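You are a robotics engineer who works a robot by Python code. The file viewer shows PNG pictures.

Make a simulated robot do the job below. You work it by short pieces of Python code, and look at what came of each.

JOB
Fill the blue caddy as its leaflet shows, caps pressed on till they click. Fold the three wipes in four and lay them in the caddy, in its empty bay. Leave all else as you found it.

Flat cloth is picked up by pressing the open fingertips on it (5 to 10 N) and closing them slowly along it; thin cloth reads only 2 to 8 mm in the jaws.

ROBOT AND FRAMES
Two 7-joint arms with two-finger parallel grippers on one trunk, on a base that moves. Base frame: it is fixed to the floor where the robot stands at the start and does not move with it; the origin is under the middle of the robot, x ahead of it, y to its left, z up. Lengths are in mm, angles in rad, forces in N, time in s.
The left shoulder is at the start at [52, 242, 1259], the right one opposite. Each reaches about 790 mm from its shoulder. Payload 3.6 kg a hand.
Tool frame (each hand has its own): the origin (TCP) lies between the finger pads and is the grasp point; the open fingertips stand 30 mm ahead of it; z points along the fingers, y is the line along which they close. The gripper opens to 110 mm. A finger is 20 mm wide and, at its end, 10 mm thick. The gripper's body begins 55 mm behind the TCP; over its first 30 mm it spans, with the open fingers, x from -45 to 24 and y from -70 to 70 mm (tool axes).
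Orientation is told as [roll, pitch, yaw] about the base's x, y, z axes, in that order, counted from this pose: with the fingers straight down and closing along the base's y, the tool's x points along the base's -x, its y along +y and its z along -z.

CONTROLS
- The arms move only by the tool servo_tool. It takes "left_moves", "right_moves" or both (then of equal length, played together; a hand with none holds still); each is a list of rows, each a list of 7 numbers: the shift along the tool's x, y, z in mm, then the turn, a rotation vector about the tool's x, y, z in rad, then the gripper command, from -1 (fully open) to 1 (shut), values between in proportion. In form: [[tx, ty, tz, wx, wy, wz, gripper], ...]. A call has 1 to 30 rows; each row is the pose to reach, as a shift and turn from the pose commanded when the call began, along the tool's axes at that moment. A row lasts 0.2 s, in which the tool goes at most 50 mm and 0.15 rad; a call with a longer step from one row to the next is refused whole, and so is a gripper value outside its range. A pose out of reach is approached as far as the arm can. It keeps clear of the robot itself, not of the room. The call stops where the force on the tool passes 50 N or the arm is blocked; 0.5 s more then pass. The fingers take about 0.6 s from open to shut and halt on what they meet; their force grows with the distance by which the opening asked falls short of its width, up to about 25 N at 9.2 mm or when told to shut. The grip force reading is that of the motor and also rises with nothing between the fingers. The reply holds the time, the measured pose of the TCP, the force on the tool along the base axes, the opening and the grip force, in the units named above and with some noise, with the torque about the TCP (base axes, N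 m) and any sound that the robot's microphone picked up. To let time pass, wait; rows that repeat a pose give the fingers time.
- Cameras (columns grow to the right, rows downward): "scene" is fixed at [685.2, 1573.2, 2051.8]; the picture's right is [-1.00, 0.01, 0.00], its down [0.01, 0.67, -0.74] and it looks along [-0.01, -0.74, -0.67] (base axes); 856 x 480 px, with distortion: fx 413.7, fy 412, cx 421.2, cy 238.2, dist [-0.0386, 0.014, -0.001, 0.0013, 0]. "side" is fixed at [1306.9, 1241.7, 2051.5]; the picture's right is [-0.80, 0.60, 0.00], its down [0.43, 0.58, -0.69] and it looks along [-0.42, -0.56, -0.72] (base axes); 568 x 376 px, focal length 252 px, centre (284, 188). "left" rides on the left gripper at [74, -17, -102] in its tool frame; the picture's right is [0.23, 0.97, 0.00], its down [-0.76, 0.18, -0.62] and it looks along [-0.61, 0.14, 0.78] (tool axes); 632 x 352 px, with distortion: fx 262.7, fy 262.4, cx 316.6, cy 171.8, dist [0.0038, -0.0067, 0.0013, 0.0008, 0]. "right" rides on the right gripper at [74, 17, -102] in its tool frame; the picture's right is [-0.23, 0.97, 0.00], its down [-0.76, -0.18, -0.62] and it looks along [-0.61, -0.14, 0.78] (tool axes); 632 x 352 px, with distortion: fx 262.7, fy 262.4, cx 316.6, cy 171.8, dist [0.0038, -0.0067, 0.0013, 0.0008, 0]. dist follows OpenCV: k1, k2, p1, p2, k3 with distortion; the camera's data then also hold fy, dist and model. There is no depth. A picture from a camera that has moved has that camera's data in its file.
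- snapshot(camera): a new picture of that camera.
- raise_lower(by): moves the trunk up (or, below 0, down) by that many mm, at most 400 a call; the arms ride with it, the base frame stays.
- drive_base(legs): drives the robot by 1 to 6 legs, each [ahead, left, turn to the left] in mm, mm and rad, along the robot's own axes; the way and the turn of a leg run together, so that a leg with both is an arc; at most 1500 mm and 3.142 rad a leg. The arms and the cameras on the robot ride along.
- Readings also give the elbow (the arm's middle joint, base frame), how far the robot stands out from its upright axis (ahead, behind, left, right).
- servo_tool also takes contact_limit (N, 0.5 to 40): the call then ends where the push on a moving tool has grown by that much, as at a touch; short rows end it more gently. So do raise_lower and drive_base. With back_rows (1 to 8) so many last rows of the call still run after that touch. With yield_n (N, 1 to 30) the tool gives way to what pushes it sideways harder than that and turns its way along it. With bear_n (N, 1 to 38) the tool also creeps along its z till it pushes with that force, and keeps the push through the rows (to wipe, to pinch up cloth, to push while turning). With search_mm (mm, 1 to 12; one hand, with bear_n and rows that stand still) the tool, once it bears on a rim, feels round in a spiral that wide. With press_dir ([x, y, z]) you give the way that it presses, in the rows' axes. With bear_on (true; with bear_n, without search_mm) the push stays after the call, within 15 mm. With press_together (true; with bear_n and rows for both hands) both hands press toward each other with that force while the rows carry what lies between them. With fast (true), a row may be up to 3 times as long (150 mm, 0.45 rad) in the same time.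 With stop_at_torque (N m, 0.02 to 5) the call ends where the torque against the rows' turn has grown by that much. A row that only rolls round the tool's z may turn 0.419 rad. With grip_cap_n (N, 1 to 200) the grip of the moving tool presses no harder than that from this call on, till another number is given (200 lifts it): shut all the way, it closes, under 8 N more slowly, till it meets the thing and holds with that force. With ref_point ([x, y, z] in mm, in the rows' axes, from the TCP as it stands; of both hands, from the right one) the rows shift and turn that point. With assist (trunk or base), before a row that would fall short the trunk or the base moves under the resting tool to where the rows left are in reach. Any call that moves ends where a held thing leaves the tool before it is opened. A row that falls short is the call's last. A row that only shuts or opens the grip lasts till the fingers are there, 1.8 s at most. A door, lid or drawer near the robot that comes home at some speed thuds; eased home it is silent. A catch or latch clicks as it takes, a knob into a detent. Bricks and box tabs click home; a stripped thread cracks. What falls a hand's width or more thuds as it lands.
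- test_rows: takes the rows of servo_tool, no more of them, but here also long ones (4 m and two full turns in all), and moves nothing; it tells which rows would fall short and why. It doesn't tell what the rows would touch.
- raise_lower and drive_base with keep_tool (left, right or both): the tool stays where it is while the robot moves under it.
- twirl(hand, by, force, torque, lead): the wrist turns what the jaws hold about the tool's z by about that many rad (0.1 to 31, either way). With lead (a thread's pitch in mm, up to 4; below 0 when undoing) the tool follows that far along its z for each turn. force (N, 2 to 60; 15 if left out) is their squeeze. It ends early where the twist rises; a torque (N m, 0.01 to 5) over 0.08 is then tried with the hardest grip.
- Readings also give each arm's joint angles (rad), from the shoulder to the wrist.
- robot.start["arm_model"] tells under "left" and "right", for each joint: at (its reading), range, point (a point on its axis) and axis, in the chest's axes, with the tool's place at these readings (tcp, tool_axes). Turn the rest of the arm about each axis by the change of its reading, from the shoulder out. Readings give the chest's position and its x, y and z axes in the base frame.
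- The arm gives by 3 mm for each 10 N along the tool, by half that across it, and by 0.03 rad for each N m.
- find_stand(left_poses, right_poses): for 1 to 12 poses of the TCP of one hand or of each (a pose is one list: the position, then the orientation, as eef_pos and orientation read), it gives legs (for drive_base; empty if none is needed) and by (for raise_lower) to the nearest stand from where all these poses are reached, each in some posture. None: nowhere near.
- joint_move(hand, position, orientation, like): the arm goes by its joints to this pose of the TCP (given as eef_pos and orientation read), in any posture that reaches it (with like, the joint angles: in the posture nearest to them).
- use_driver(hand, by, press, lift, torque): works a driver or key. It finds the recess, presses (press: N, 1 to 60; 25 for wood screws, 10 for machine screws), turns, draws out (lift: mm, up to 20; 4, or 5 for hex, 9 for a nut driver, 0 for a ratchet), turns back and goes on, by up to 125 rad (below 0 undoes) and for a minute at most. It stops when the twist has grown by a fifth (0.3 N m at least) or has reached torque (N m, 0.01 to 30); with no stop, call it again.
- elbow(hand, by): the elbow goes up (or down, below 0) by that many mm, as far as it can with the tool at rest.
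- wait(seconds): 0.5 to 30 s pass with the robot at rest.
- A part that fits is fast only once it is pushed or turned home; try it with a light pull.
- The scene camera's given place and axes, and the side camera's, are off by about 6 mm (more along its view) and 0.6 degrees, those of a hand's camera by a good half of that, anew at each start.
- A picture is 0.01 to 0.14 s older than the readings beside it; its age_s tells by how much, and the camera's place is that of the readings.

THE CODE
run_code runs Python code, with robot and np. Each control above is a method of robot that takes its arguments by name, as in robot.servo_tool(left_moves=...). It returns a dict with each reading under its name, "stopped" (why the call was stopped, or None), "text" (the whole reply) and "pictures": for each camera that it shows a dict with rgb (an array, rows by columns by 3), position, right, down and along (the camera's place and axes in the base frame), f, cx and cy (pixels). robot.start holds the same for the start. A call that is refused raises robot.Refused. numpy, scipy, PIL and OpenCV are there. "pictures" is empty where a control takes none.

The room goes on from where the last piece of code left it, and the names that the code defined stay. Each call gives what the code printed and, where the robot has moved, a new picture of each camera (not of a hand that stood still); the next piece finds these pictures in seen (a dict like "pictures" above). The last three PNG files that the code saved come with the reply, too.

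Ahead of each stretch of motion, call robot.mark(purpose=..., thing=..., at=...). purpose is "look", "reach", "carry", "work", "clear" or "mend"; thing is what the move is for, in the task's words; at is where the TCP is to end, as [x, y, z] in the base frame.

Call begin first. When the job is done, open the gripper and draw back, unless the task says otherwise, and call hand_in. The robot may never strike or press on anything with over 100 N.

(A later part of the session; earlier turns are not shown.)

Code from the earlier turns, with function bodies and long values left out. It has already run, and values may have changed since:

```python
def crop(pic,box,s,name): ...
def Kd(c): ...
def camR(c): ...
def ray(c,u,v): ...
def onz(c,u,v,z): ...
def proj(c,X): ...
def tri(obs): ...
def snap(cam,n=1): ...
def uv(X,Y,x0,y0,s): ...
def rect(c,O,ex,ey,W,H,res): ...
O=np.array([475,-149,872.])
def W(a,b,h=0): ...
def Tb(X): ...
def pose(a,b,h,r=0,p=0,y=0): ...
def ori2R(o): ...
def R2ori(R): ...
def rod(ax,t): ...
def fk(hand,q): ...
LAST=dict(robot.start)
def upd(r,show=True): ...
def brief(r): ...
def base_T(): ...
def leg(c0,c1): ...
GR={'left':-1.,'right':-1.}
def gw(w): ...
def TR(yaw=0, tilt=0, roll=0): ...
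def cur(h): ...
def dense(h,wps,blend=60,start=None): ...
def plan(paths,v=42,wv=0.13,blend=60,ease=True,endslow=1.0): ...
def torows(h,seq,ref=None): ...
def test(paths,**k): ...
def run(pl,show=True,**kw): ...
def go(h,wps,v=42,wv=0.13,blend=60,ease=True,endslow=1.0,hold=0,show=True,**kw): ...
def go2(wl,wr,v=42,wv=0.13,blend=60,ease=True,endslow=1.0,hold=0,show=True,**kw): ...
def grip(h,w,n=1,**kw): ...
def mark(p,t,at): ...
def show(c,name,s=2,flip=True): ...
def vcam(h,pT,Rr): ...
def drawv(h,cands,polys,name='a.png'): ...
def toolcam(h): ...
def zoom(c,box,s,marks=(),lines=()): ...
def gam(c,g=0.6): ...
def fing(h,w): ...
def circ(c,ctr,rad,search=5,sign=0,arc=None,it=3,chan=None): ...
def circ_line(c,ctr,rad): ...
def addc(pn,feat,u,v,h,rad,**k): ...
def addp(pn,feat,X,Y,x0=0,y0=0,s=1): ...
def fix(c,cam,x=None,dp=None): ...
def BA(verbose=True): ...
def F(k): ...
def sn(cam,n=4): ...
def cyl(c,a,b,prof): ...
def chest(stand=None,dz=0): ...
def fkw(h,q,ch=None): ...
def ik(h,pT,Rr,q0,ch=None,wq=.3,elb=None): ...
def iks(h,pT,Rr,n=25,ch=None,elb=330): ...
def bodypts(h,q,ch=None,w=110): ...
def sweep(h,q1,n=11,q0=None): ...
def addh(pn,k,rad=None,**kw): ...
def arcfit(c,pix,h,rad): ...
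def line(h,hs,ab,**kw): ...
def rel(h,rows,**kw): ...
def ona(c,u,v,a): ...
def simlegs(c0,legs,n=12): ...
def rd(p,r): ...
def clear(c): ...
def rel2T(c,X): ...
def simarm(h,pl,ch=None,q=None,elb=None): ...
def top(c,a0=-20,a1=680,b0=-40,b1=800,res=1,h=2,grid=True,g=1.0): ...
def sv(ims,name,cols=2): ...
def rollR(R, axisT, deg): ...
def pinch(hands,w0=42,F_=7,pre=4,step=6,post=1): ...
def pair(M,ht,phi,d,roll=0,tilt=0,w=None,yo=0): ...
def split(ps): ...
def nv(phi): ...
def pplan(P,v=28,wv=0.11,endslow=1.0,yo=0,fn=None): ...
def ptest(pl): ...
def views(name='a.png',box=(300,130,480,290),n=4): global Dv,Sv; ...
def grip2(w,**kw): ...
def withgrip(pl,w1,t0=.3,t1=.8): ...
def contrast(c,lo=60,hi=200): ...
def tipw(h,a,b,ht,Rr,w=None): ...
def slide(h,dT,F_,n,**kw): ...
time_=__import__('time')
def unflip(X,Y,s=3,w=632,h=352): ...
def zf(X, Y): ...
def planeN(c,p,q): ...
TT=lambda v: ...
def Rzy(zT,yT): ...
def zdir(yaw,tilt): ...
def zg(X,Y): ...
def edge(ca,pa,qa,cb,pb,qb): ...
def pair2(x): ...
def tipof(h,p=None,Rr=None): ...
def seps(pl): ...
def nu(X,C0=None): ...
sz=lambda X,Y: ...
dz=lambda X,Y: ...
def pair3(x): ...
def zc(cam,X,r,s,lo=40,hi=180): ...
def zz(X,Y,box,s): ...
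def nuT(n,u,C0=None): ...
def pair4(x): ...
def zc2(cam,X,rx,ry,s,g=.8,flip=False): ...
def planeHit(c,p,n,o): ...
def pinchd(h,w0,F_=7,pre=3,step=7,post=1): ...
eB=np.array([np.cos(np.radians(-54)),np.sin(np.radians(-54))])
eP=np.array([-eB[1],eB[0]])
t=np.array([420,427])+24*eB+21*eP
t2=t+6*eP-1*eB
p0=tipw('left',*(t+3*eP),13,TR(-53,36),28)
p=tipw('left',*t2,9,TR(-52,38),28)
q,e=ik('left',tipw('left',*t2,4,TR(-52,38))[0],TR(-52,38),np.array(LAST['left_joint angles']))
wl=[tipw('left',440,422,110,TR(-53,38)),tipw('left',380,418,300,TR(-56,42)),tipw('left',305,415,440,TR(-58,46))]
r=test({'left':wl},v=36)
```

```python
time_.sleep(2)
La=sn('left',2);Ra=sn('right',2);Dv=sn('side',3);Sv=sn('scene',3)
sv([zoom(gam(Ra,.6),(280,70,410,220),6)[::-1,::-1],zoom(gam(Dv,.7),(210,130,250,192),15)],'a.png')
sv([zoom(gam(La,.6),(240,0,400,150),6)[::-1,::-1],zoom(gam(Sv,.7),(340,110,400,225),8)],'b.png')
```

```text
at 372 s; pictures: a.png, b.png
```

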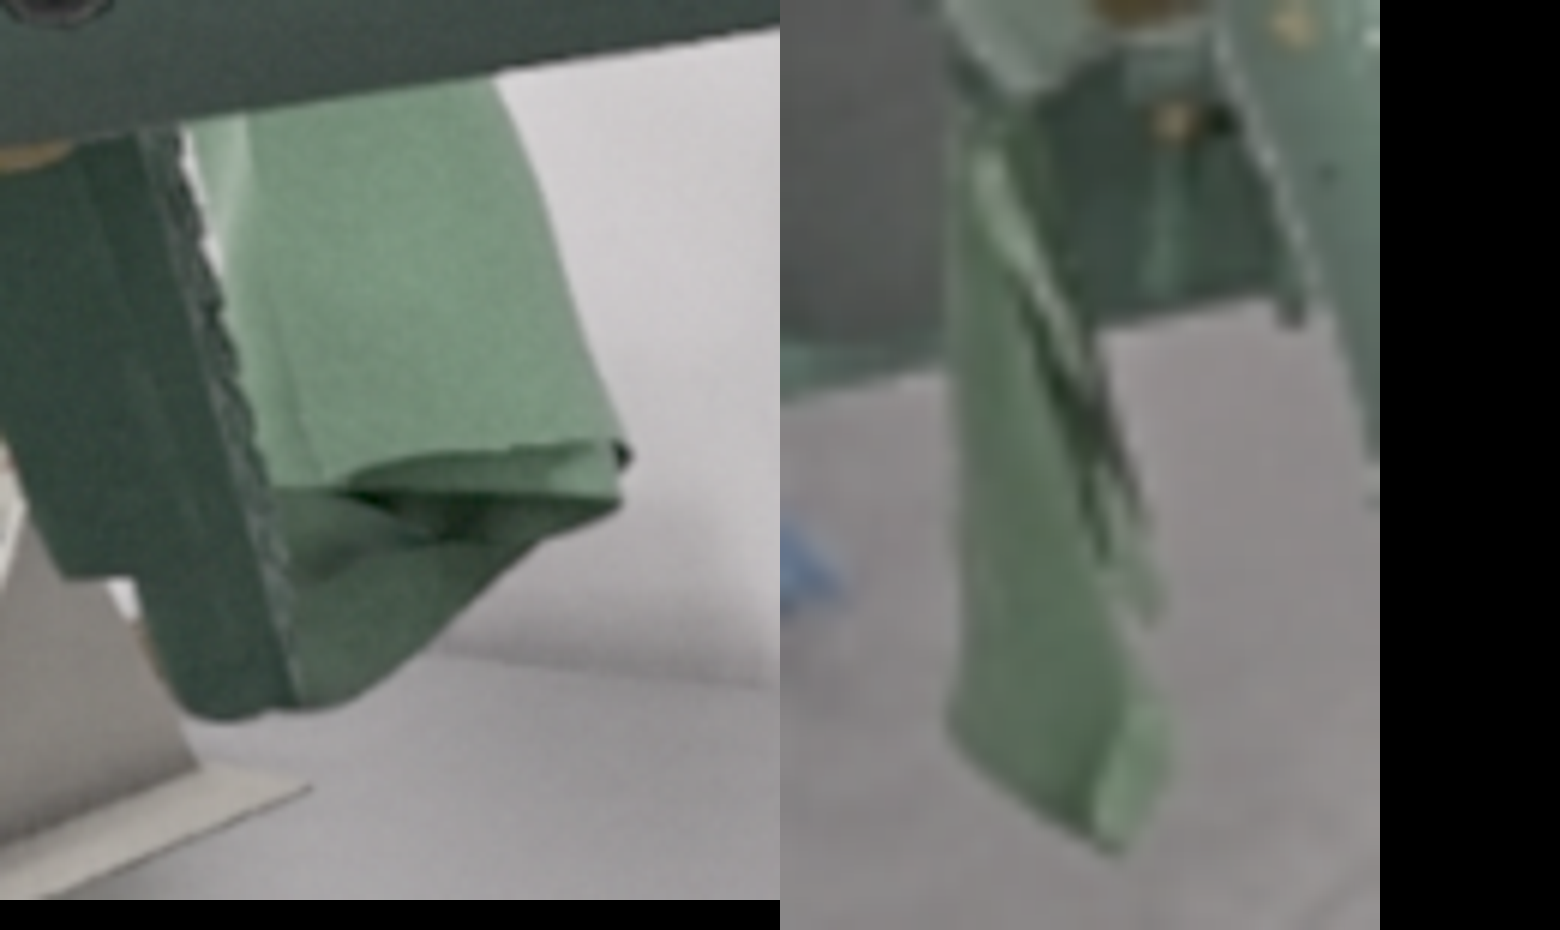

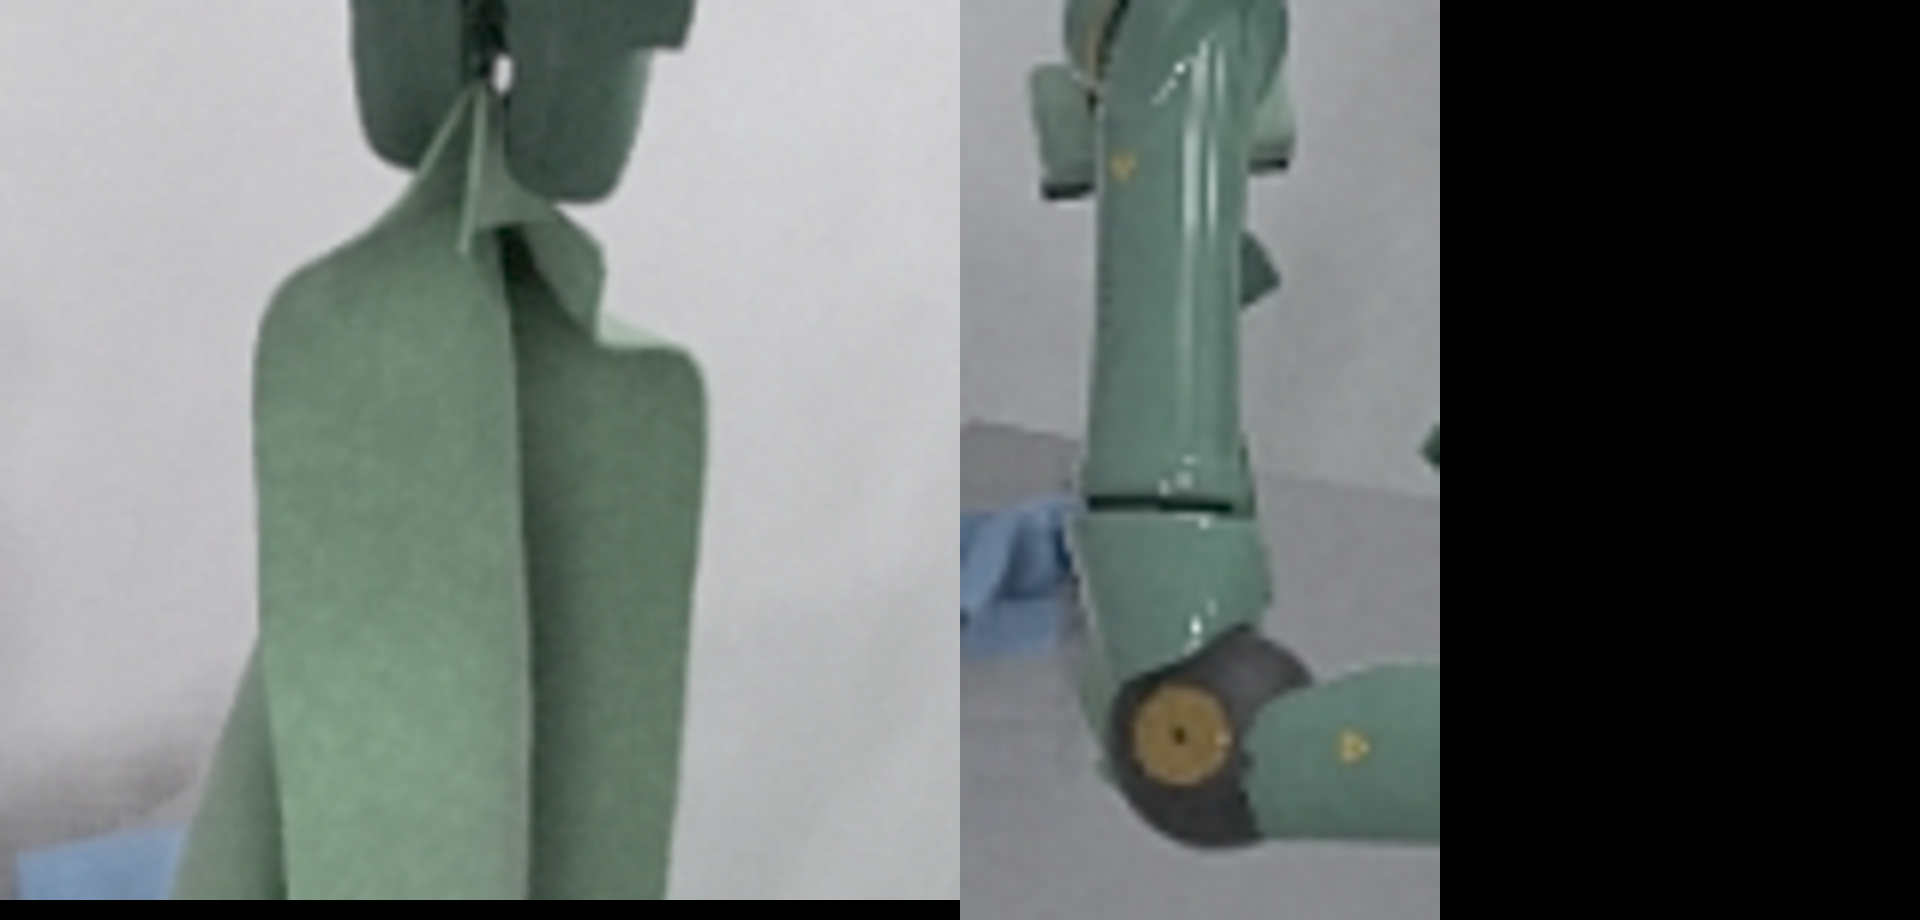

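```python
wl=[tipw('left',365,435,442,TR(18,46))];wr=[tipw('right',228,335,190,TR(42,55),46)]
r=test({'left':wl,'right':wr},v=30)
if 'every' in r['text']:
    mark('reach','green wipe, second corner',wr[0][0])
    go2(wl,wr,v=22,wv=.10,endslow=2.0);time_.sleep(2.0)
    Ra=sn('right',2);La=sn('left',2);views('a.png',(310,90,450,240),n=3);show(gam(Ra,.7),'b.png',3)
```

```text
12 rows: every row is in reach
t=375.4 stopped=None
 left: T[345.2 428.8 465.9] o[-0.007 -0.808  0.312] F[ 0.2  0.9 -0.2] w=2.3 g=3.2 el[141. 650. 497.] q[ 1.92 -0.03 -1.27  1.31  1.84 -2.44  2.36]
 right: T[210.3 318.4 211.3] o[-0.007 -0.959  0.741] F[ 1.6 -0.4  1.8] w=46.6 g=0.1 el[ -7. -57. 328.] q[ 1.14  1.07 -1.37  2.41  0.82 -0.96  1.09]
  | left joints allow a turn about the tool's z of: [5.411, -0.698]
  | right joints allow a turn about the tool's z of: [2.618, -5.061]
at 376 s; pictures: scene, right, left, side, a.png, b.png
```

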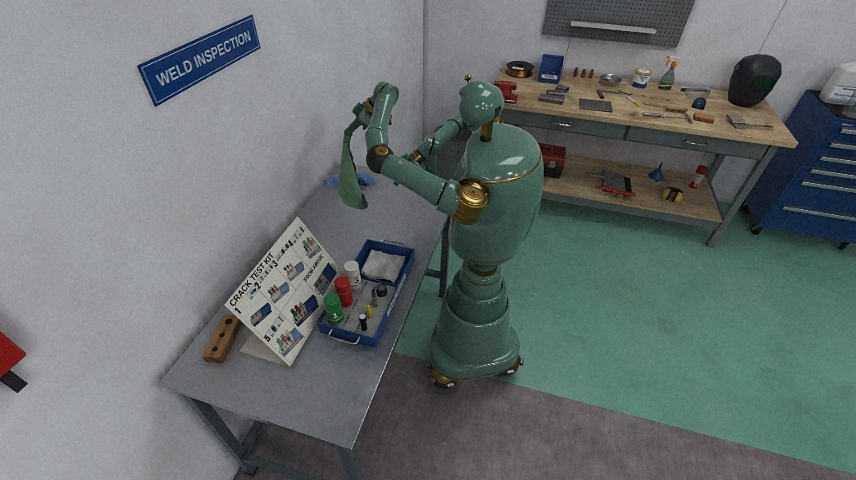

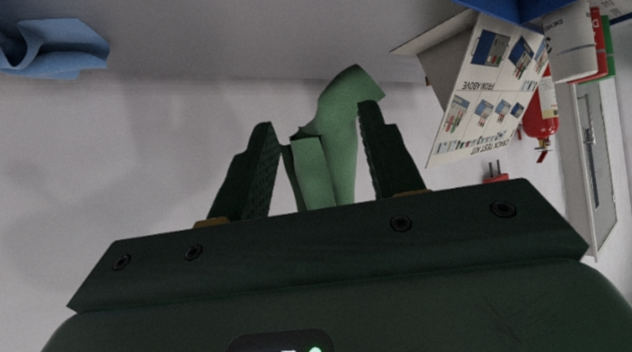

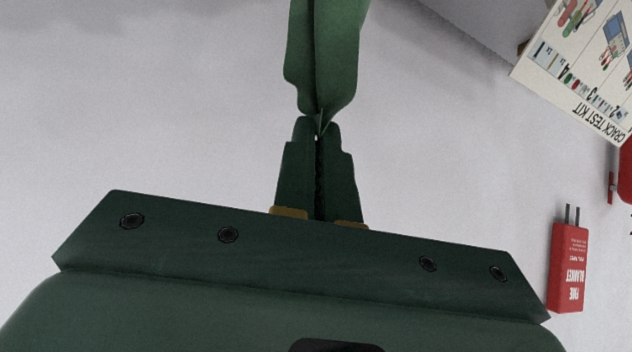

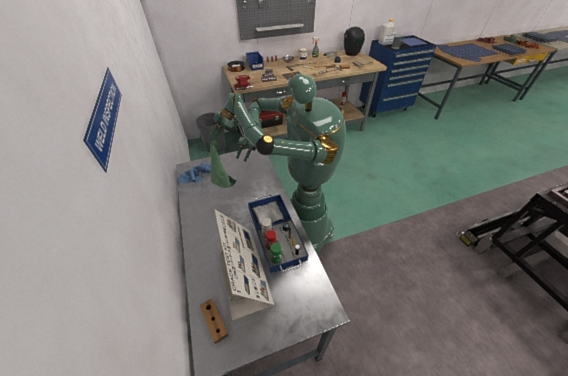

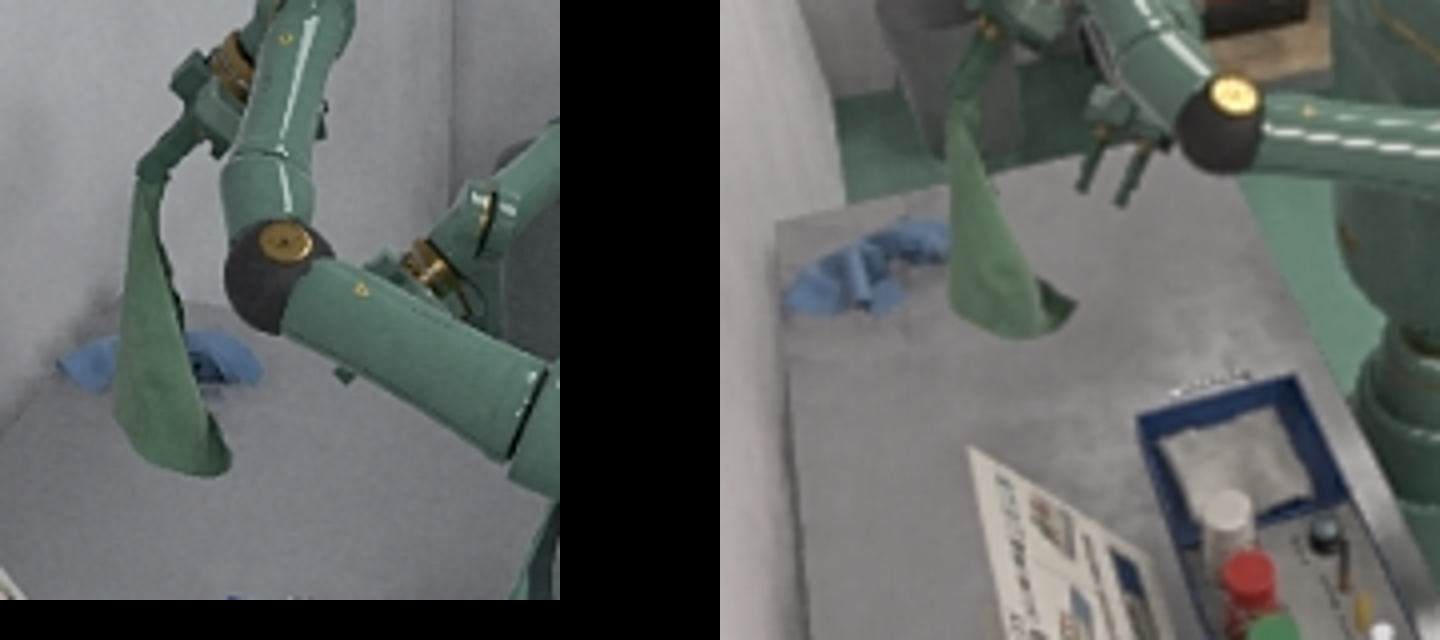

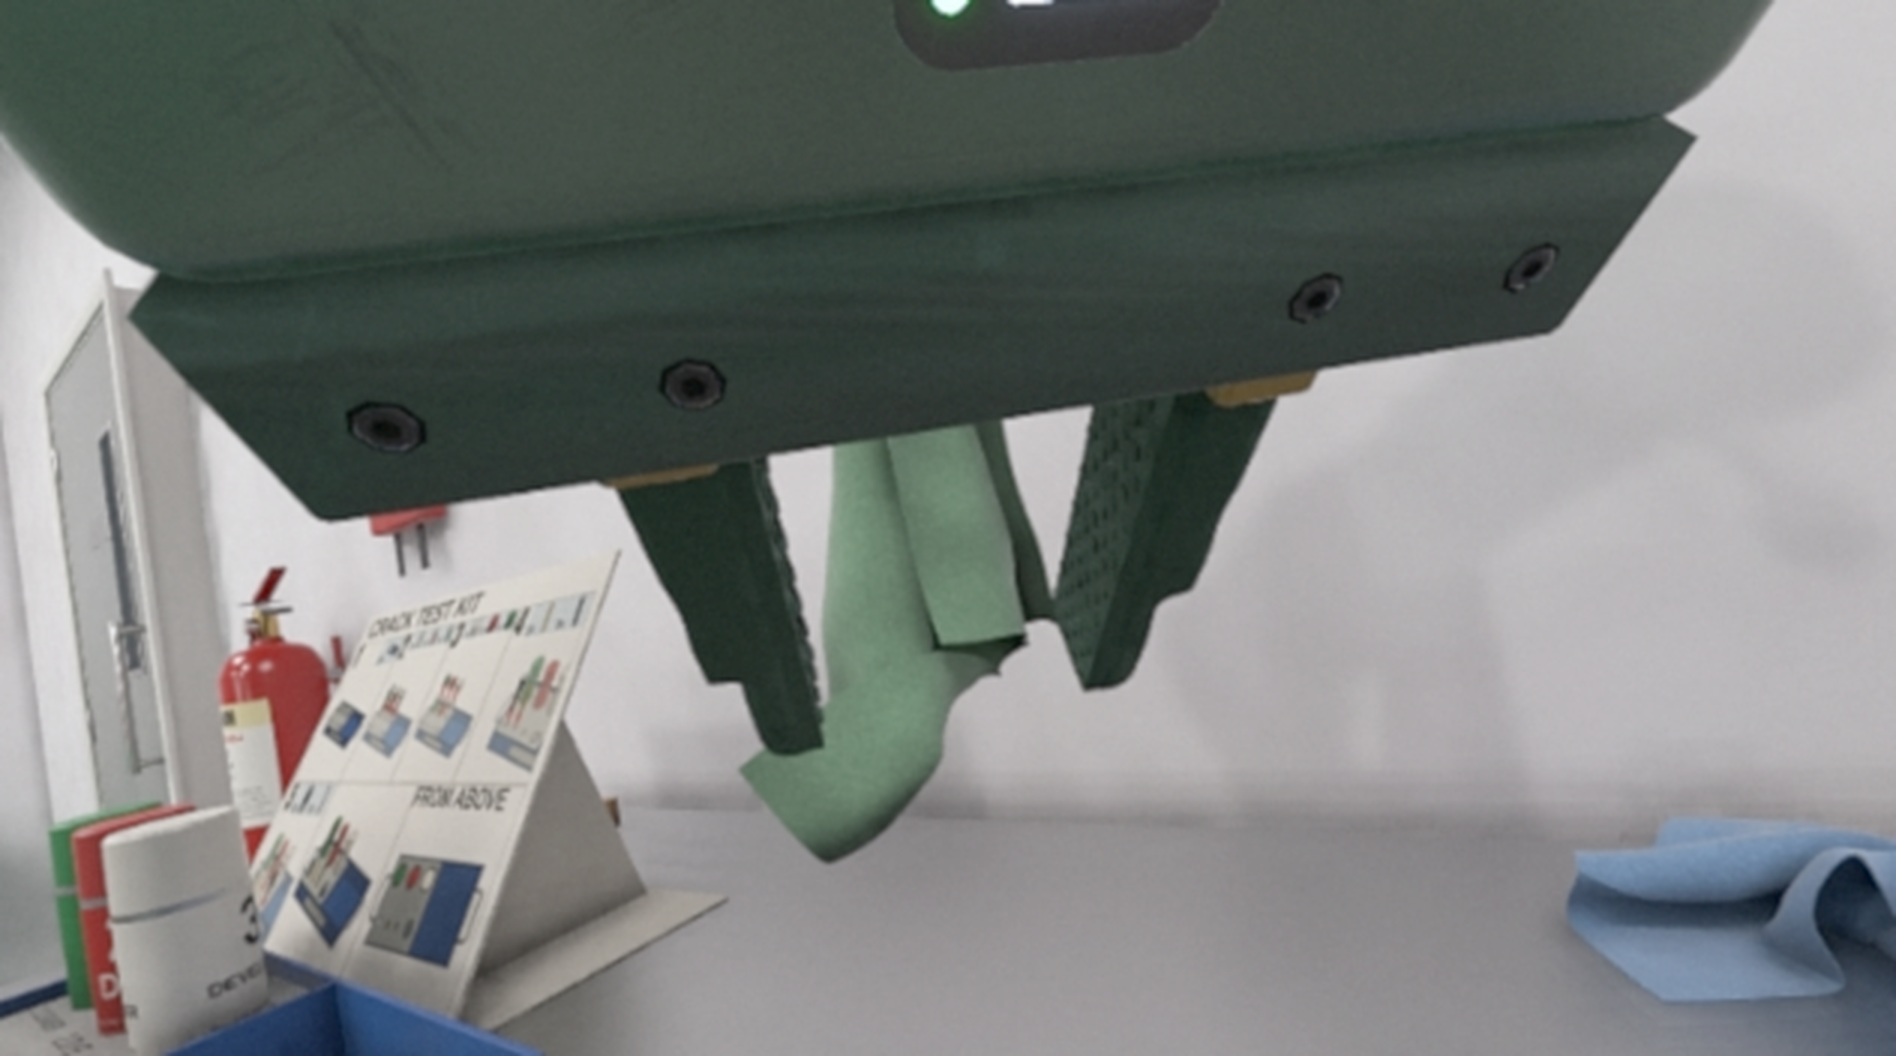

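```python
time_.sleep(2)
Ra=sn('right',6);La=sn('left',4);Sv=sn('scene',8);Dv=sn('side',8)
sv([zoom(contrast(gam(Ra,.7),40,190),(265,55,395,220),8)[::-1,::-1],zoom(contrast(gam(La,.6),30,190),(265,0,385,150),7)[::-1,::-1]],'a.png')
sv([zoom(gam(Sv,.7),(332,125,378,215),13),zoom(gam(Dv,.7),(204,135,244,195),19)],'b.png')
```

```text
at 376 s; pictures: b.png
```

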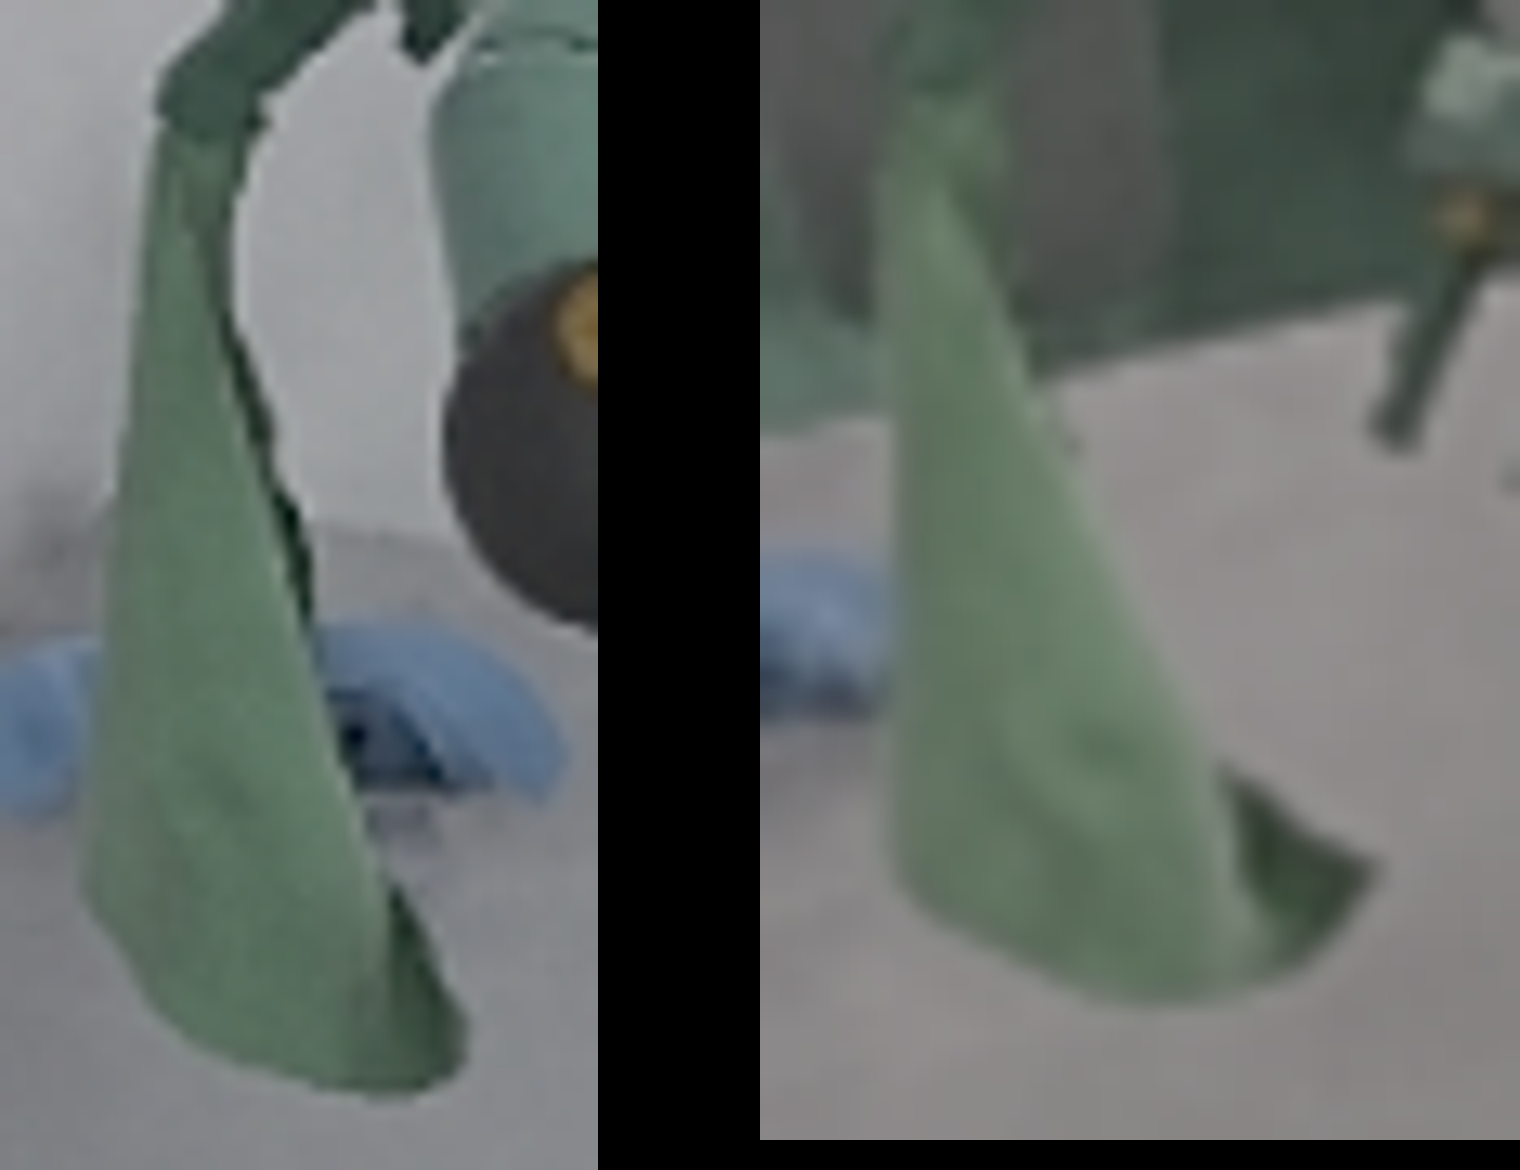

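```python
sv([zoom(contrast(gam(Ra,.7),40,190),(265,55,395,220),7)[::-1,::-1],zoom(contrast(gam(La,.6),30,190),(265,0,385,150),7)[::-1,::-1]],'a.png')
bs=(332,125);bd=(204,135)
def zr(X,Y): return zz(X,Y,(265,55,395,220),7)
X,e=tri([(Ra,*unflip(740,770)),(Dv,*uv(1380-760,865,*bd,19))]);print('curl tip',Tb(X).round(),e)
X,e=tri([(Ra,*unflip(830,862)),(Sv,*uv(400,1095,*bs,13))]);print('lowest',Tb(X).round(),e)
for p in [(940,643),(1022,630),(1055,620),(1000,672)]:
    X,e=tri([(Ra,*unflip(*p)),(Dv,*uv(1075-760,450,*bd,19))]);print(p,Tb(X).round(),np.round(e,1))
```

```text
curl tip [290. 471. 159.] [0.7505526516404454, 0.7505526516403674]
lowest [318. 465. 116.] [0.5061902986998501, 0.506190298699897]
(940, 643) [329. 372. 220.] [40.2 40.2]
(1022, 630) [335. 353. 214.] [31.2 31.2]
(1055, 620) [338. 346. 213.] [27.1 27.1]
(1000, 672) [330. 354. 208.] [38.4 38.4]
at 376 s; pictures: a.png
```

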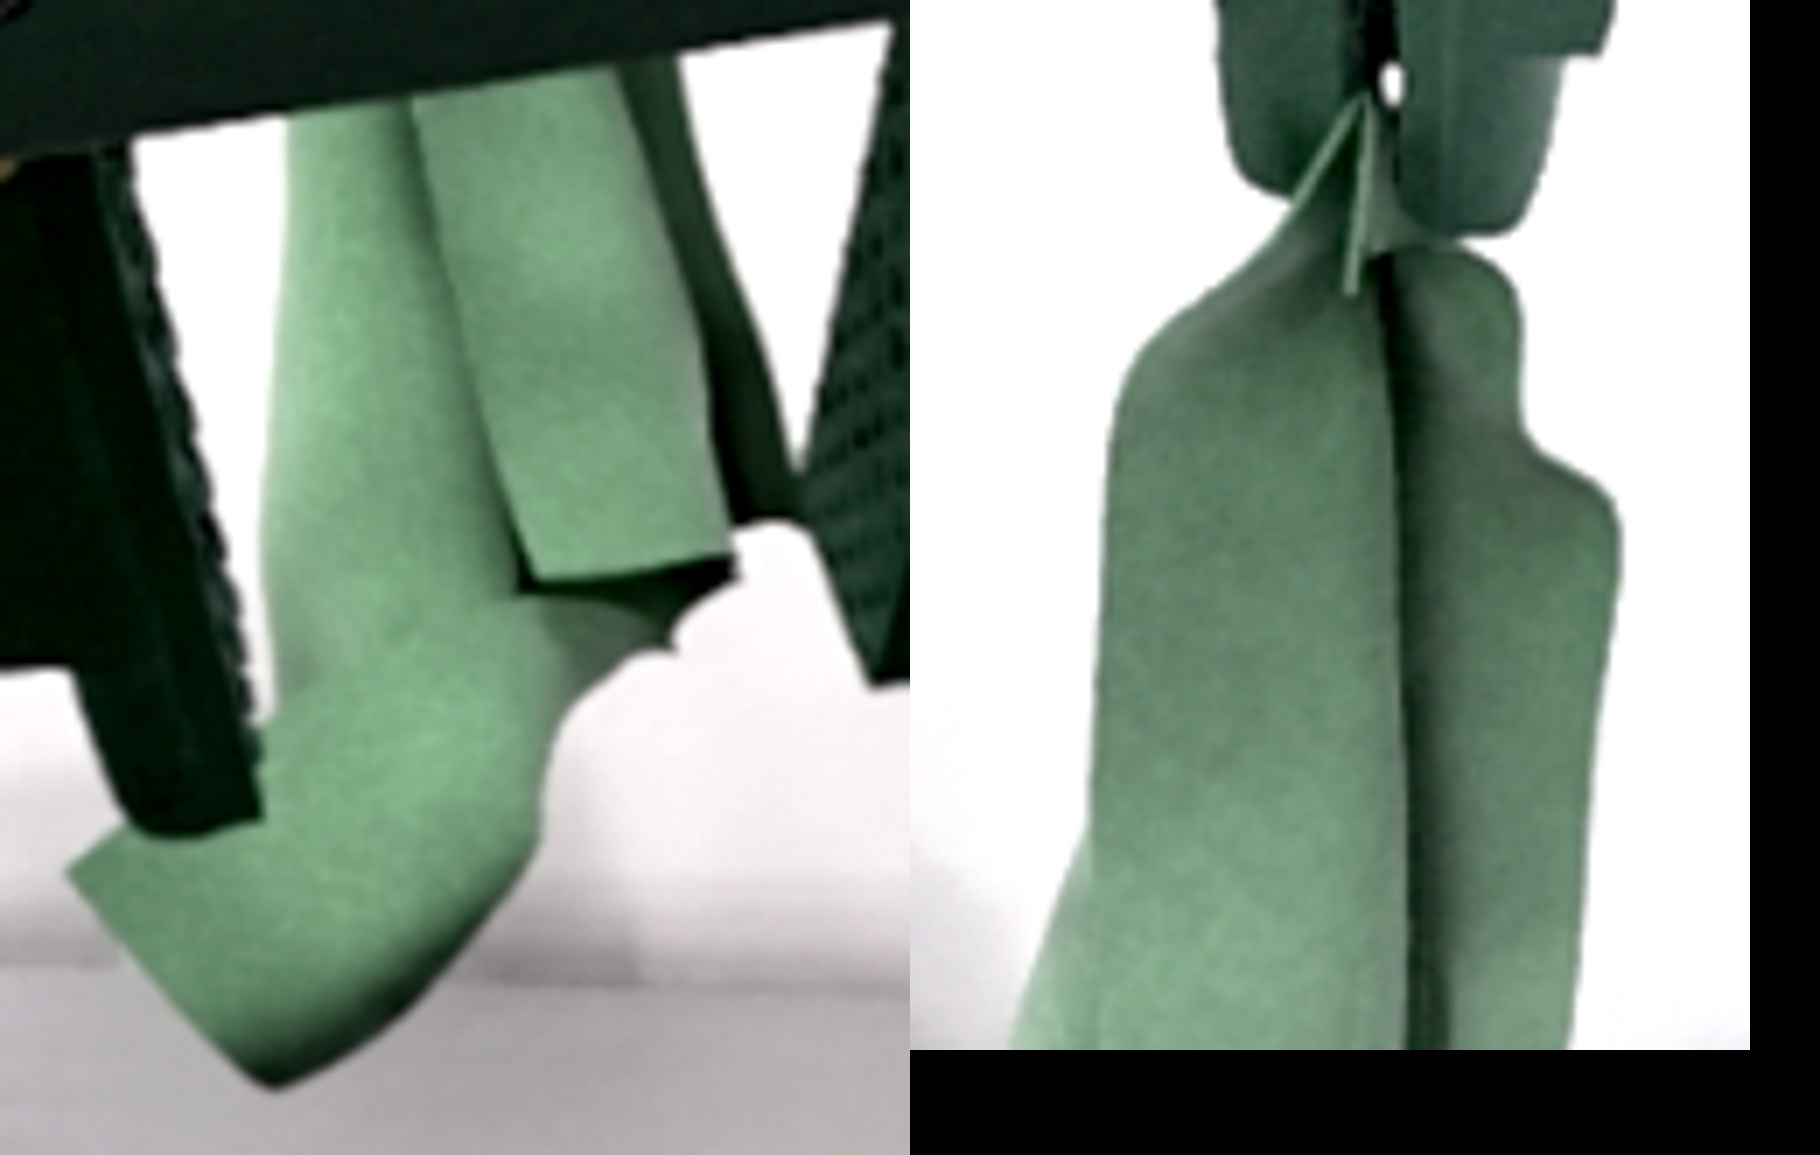

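```python
print(Tb(Ra['position']).round())
for p in [(940,643),(1022,630),(1062,622)]:
    o,r=ray(Ra,*unflip(*p));print(p,[Tb(o+r*t).round() for t in (220,260,300,340)])
# edge B in the left and scene cameras
for p in [(1620,540),(1570,1050)]:
    o,r=ray(La,*zz(p[0]-910,p[1],(265,0,385,150),7));print('L',[Tb(o+r*t).round() for t in (160,200,240)])
for p in [(312,600),(272,440)]:
    o,r=ray(Sv,*uv(*p,*bs,13));print('S',[Tb(onz(Sv,*uv(*p,*bs,13),O[2]+h)).round() for h in (300,260,220,180)])
```

```text
[108. 249. 212.]
(940, 643) [array([286., 377., 194.]), array([319., 400., 191.]), array([351., 423., 188.]), array([384., 446., 184.])]
(1022, 630) [array([299., 357., 194.]), array([333., 377., 191.]), array([368., 397., 187.]), array([403., 416., 184.])]
(1062, 622) [array([304., 347., 194.]), array([340., 365., 191.]), array([375., 383., 188.]), array([411., 401., 184.])]
L [array([372., 412., 415.]), array([407., 421., 399.]), array([442., 430., 382.])]
L [array([355., 404., 385.]), array([386., 411., 361.]), array([417., 418., 337.])]
S [array([332., 458., 300.]), array([360., 402., 260.]), array([389., 347., 220.]), array([417., 291., 180.])]
S [array([381., 377., 300.]), array([411., 318., 260.]), array([442., 258., 220.]), array([473., 199., 180.])]
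at 376 s; pictures: none, as the robot has not moved
```

```python
Ra1=Ra
p=tipw('right',322,326,188,TR(54,64),44)
r=test({'right':[p]})
if 'every' in r['text']:
    mark('reach','green wipe, second corner',p[0])
    go('right',[p],v=26)
    Ra=sn('right',5)
    sv([zoom(contrast(gam(Ra,.7),30,190),(220,20,420,220),6)[::-1,::-1]],'a.png')
```

```text
4 rows: every row is in reach
t=377.8 stopped=None
 left: T[345.1 428.6 465.8] o[-0.009 -0.806  0.317] F[0.1 1.  0. ] w=2.3 g=3.1 el[141. 649. 497.] q[ 1.92 -0.03 -1.27  1.3   1.84 -2.45  2.37]
 right: T[305.9 303.7 205.8] o[ 0.016 -1.117  0.922] F[ 1.7 -0.1  2.1] w=43.7 g=0.2 el[ 22. -47. 362.] q[ 1.42  1.02 -1.67  1.95  1.3  -0.26  0.18]
  | right joints allow a turn about the tool's z of: [2.967, -6.109]
at 378 s; pictures: scene, right, side, a.png
```

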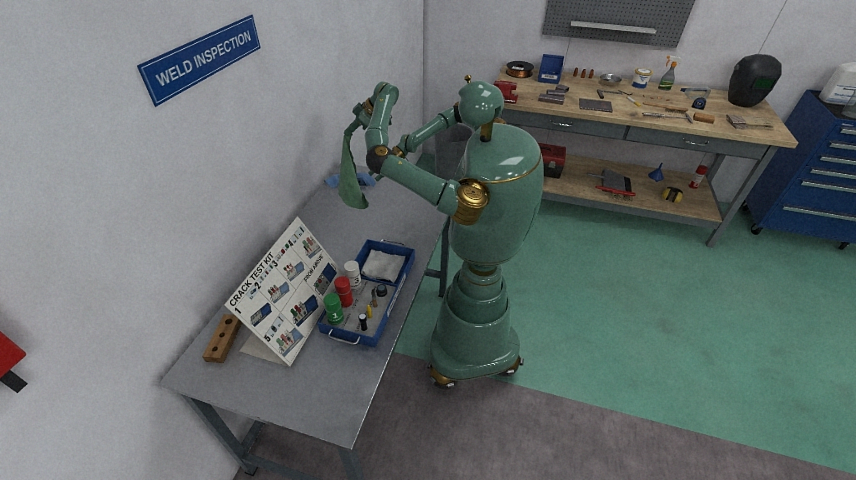

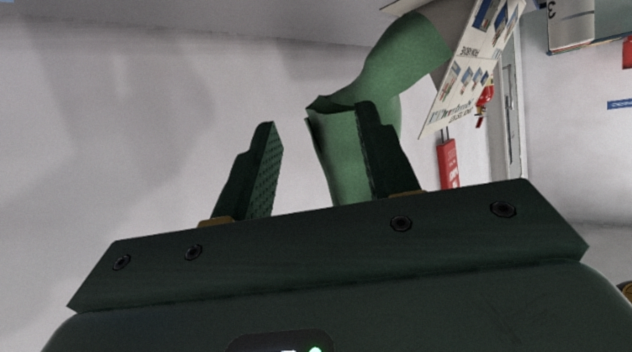

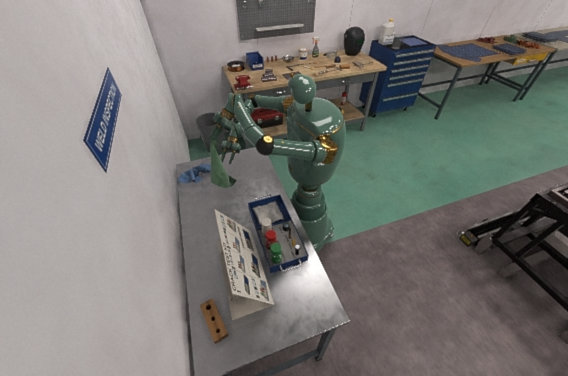

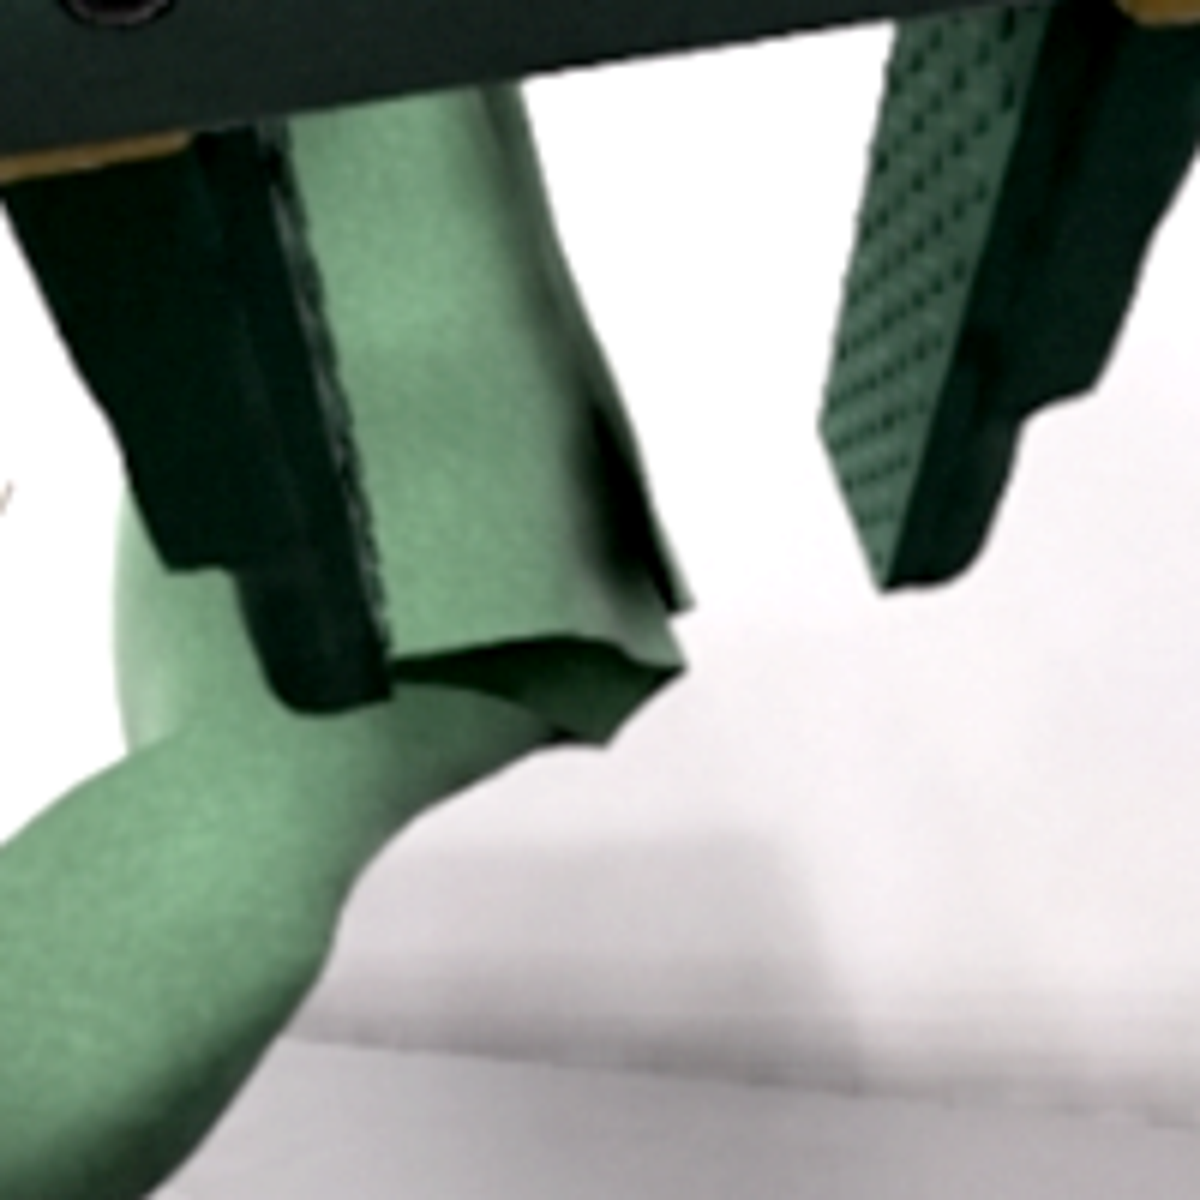

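```python
z2=lambda X,Y:zz(X,Y,(220,20,420,220),6)
print(Tb(Ra['position']).round())
for nm,p,q in [('B corner',(812,532),(693,605)),('B corner alt',(830,545),(693,605)),('B low edge',(770,520),(693,605)),('2nd layer',(738,578),(687,667)),('low notch',(672,650),(607,745)),('band',(728,553),(590,637))]:
    X,e=tri([(Ra1,*zr(*p)),(Ra,*z2(*q))]);print(nm,Tb(X).round(1),np.round(e,1))
for p,q in [((680,60),(523,80))]:
    n1=planeN(Ra1,zr(680,60),zr(795,470));o,r=ray(Ra,*z2(*q));print('edge up',Tb(planeHit(Ra,z2(*q),n1,Ra1['position'])).round())
sv([zoom(contrast(gam(Ra,.6),20,170),(290,95,340,160),16)[::-1,::-1],zoom(contrast(gam(Ra1,.6),20,170),(265,115,315,180),16)[::-1,::-1]],'a.png')
```

```text
[220. 216. 187.]
B corner [401.9 397.8 185.6] [0.9 0.9]
B corner alt [394.4 390.8 184.7] [1.9 1.9]
B low edge [419.9 415.4 186.4] [0.1 0.1]
2nd layer [429.2 429.7 175.3] [0.4 0.4]
low notch [413.8 438.3 164.9] [0.6 0.6]
band [387.9 407.5 184.6] [0.4 0.4]
edge up [395. 404. 278.]
at 378 s; pictures: a.png
```

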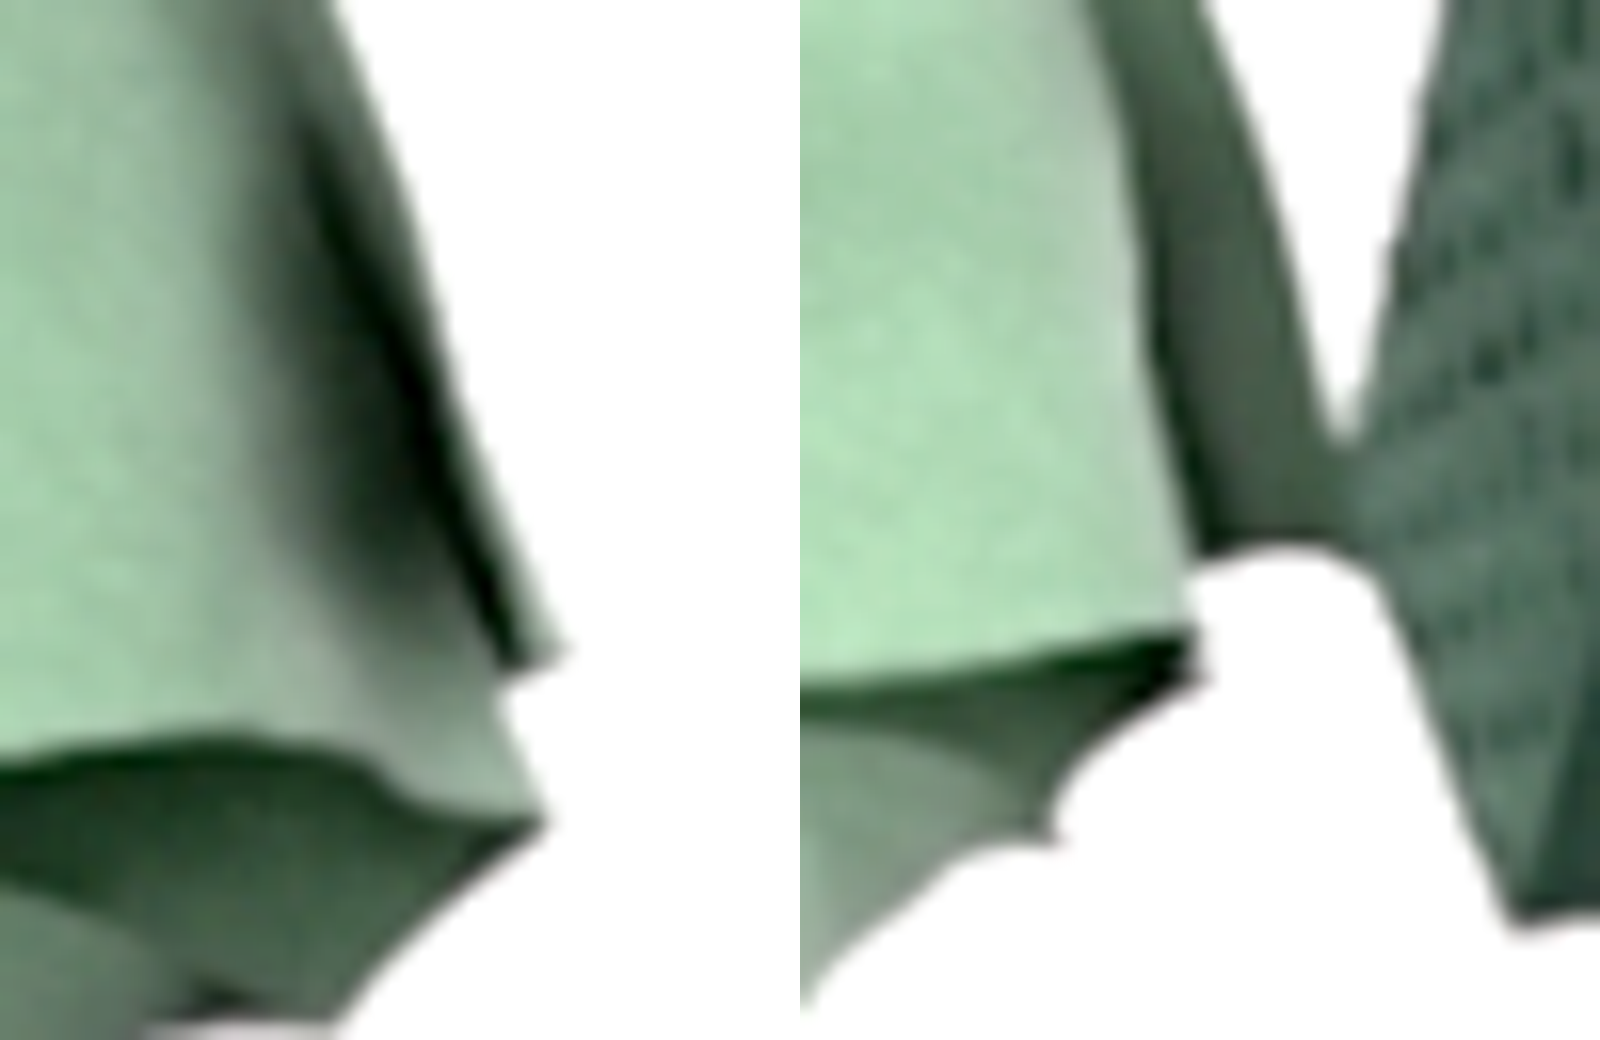

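```python
ap=np.array([np.cos(np.radians(49)),np.sin(np.radians(49))]);lf=np.array([-ap[1],ap[0]])
Bc=np.array([395,391.])
Rg=TR(49,61)
p=tipw('right',*(Bc-16*ap-1*lf),193,Rg,16)
r=test({'right':[p]})
if 'every' in r['text']:
    mark('reach','green wipe, second corner',p[0])
    go('right',[p],v=22)
    Ra2=Ra;Ra=sn('right',4)
    sv([zoom(contrast(gam(Ra,.6),20,190),(250,50,390,200),8,marks=proj(Ra,[W(*Bc,184)]))[::-1,::-1]],'a.png')
```

```text
4 rows: every row is in reach
t=379.6 stopped=None
 left: T[345.3 428.8 465.7] o[-0.009 -0.806  0.317] F[0.2 1.2 0. ] w=2.3 g=3.4 el[142. 649. 497.] q[ 1.92 -0.03 -1.27  1.3   1.84 -2.45  2.37]
 right: T[368.  359.6 211.8] o[ 0.    -1.065  0.856] F[ 1.4 -0.3  2.1] w=15.5 g=0.1 el[ 78.  11. 345.] q[ 1.4   0.75 -1.54  1.74  1.17 -0.47  0.47]
  | right joints allow a turn about the tool's z of: [2.793, -5.934]
at 380 s; pictures: scene, right, side, a.png
```

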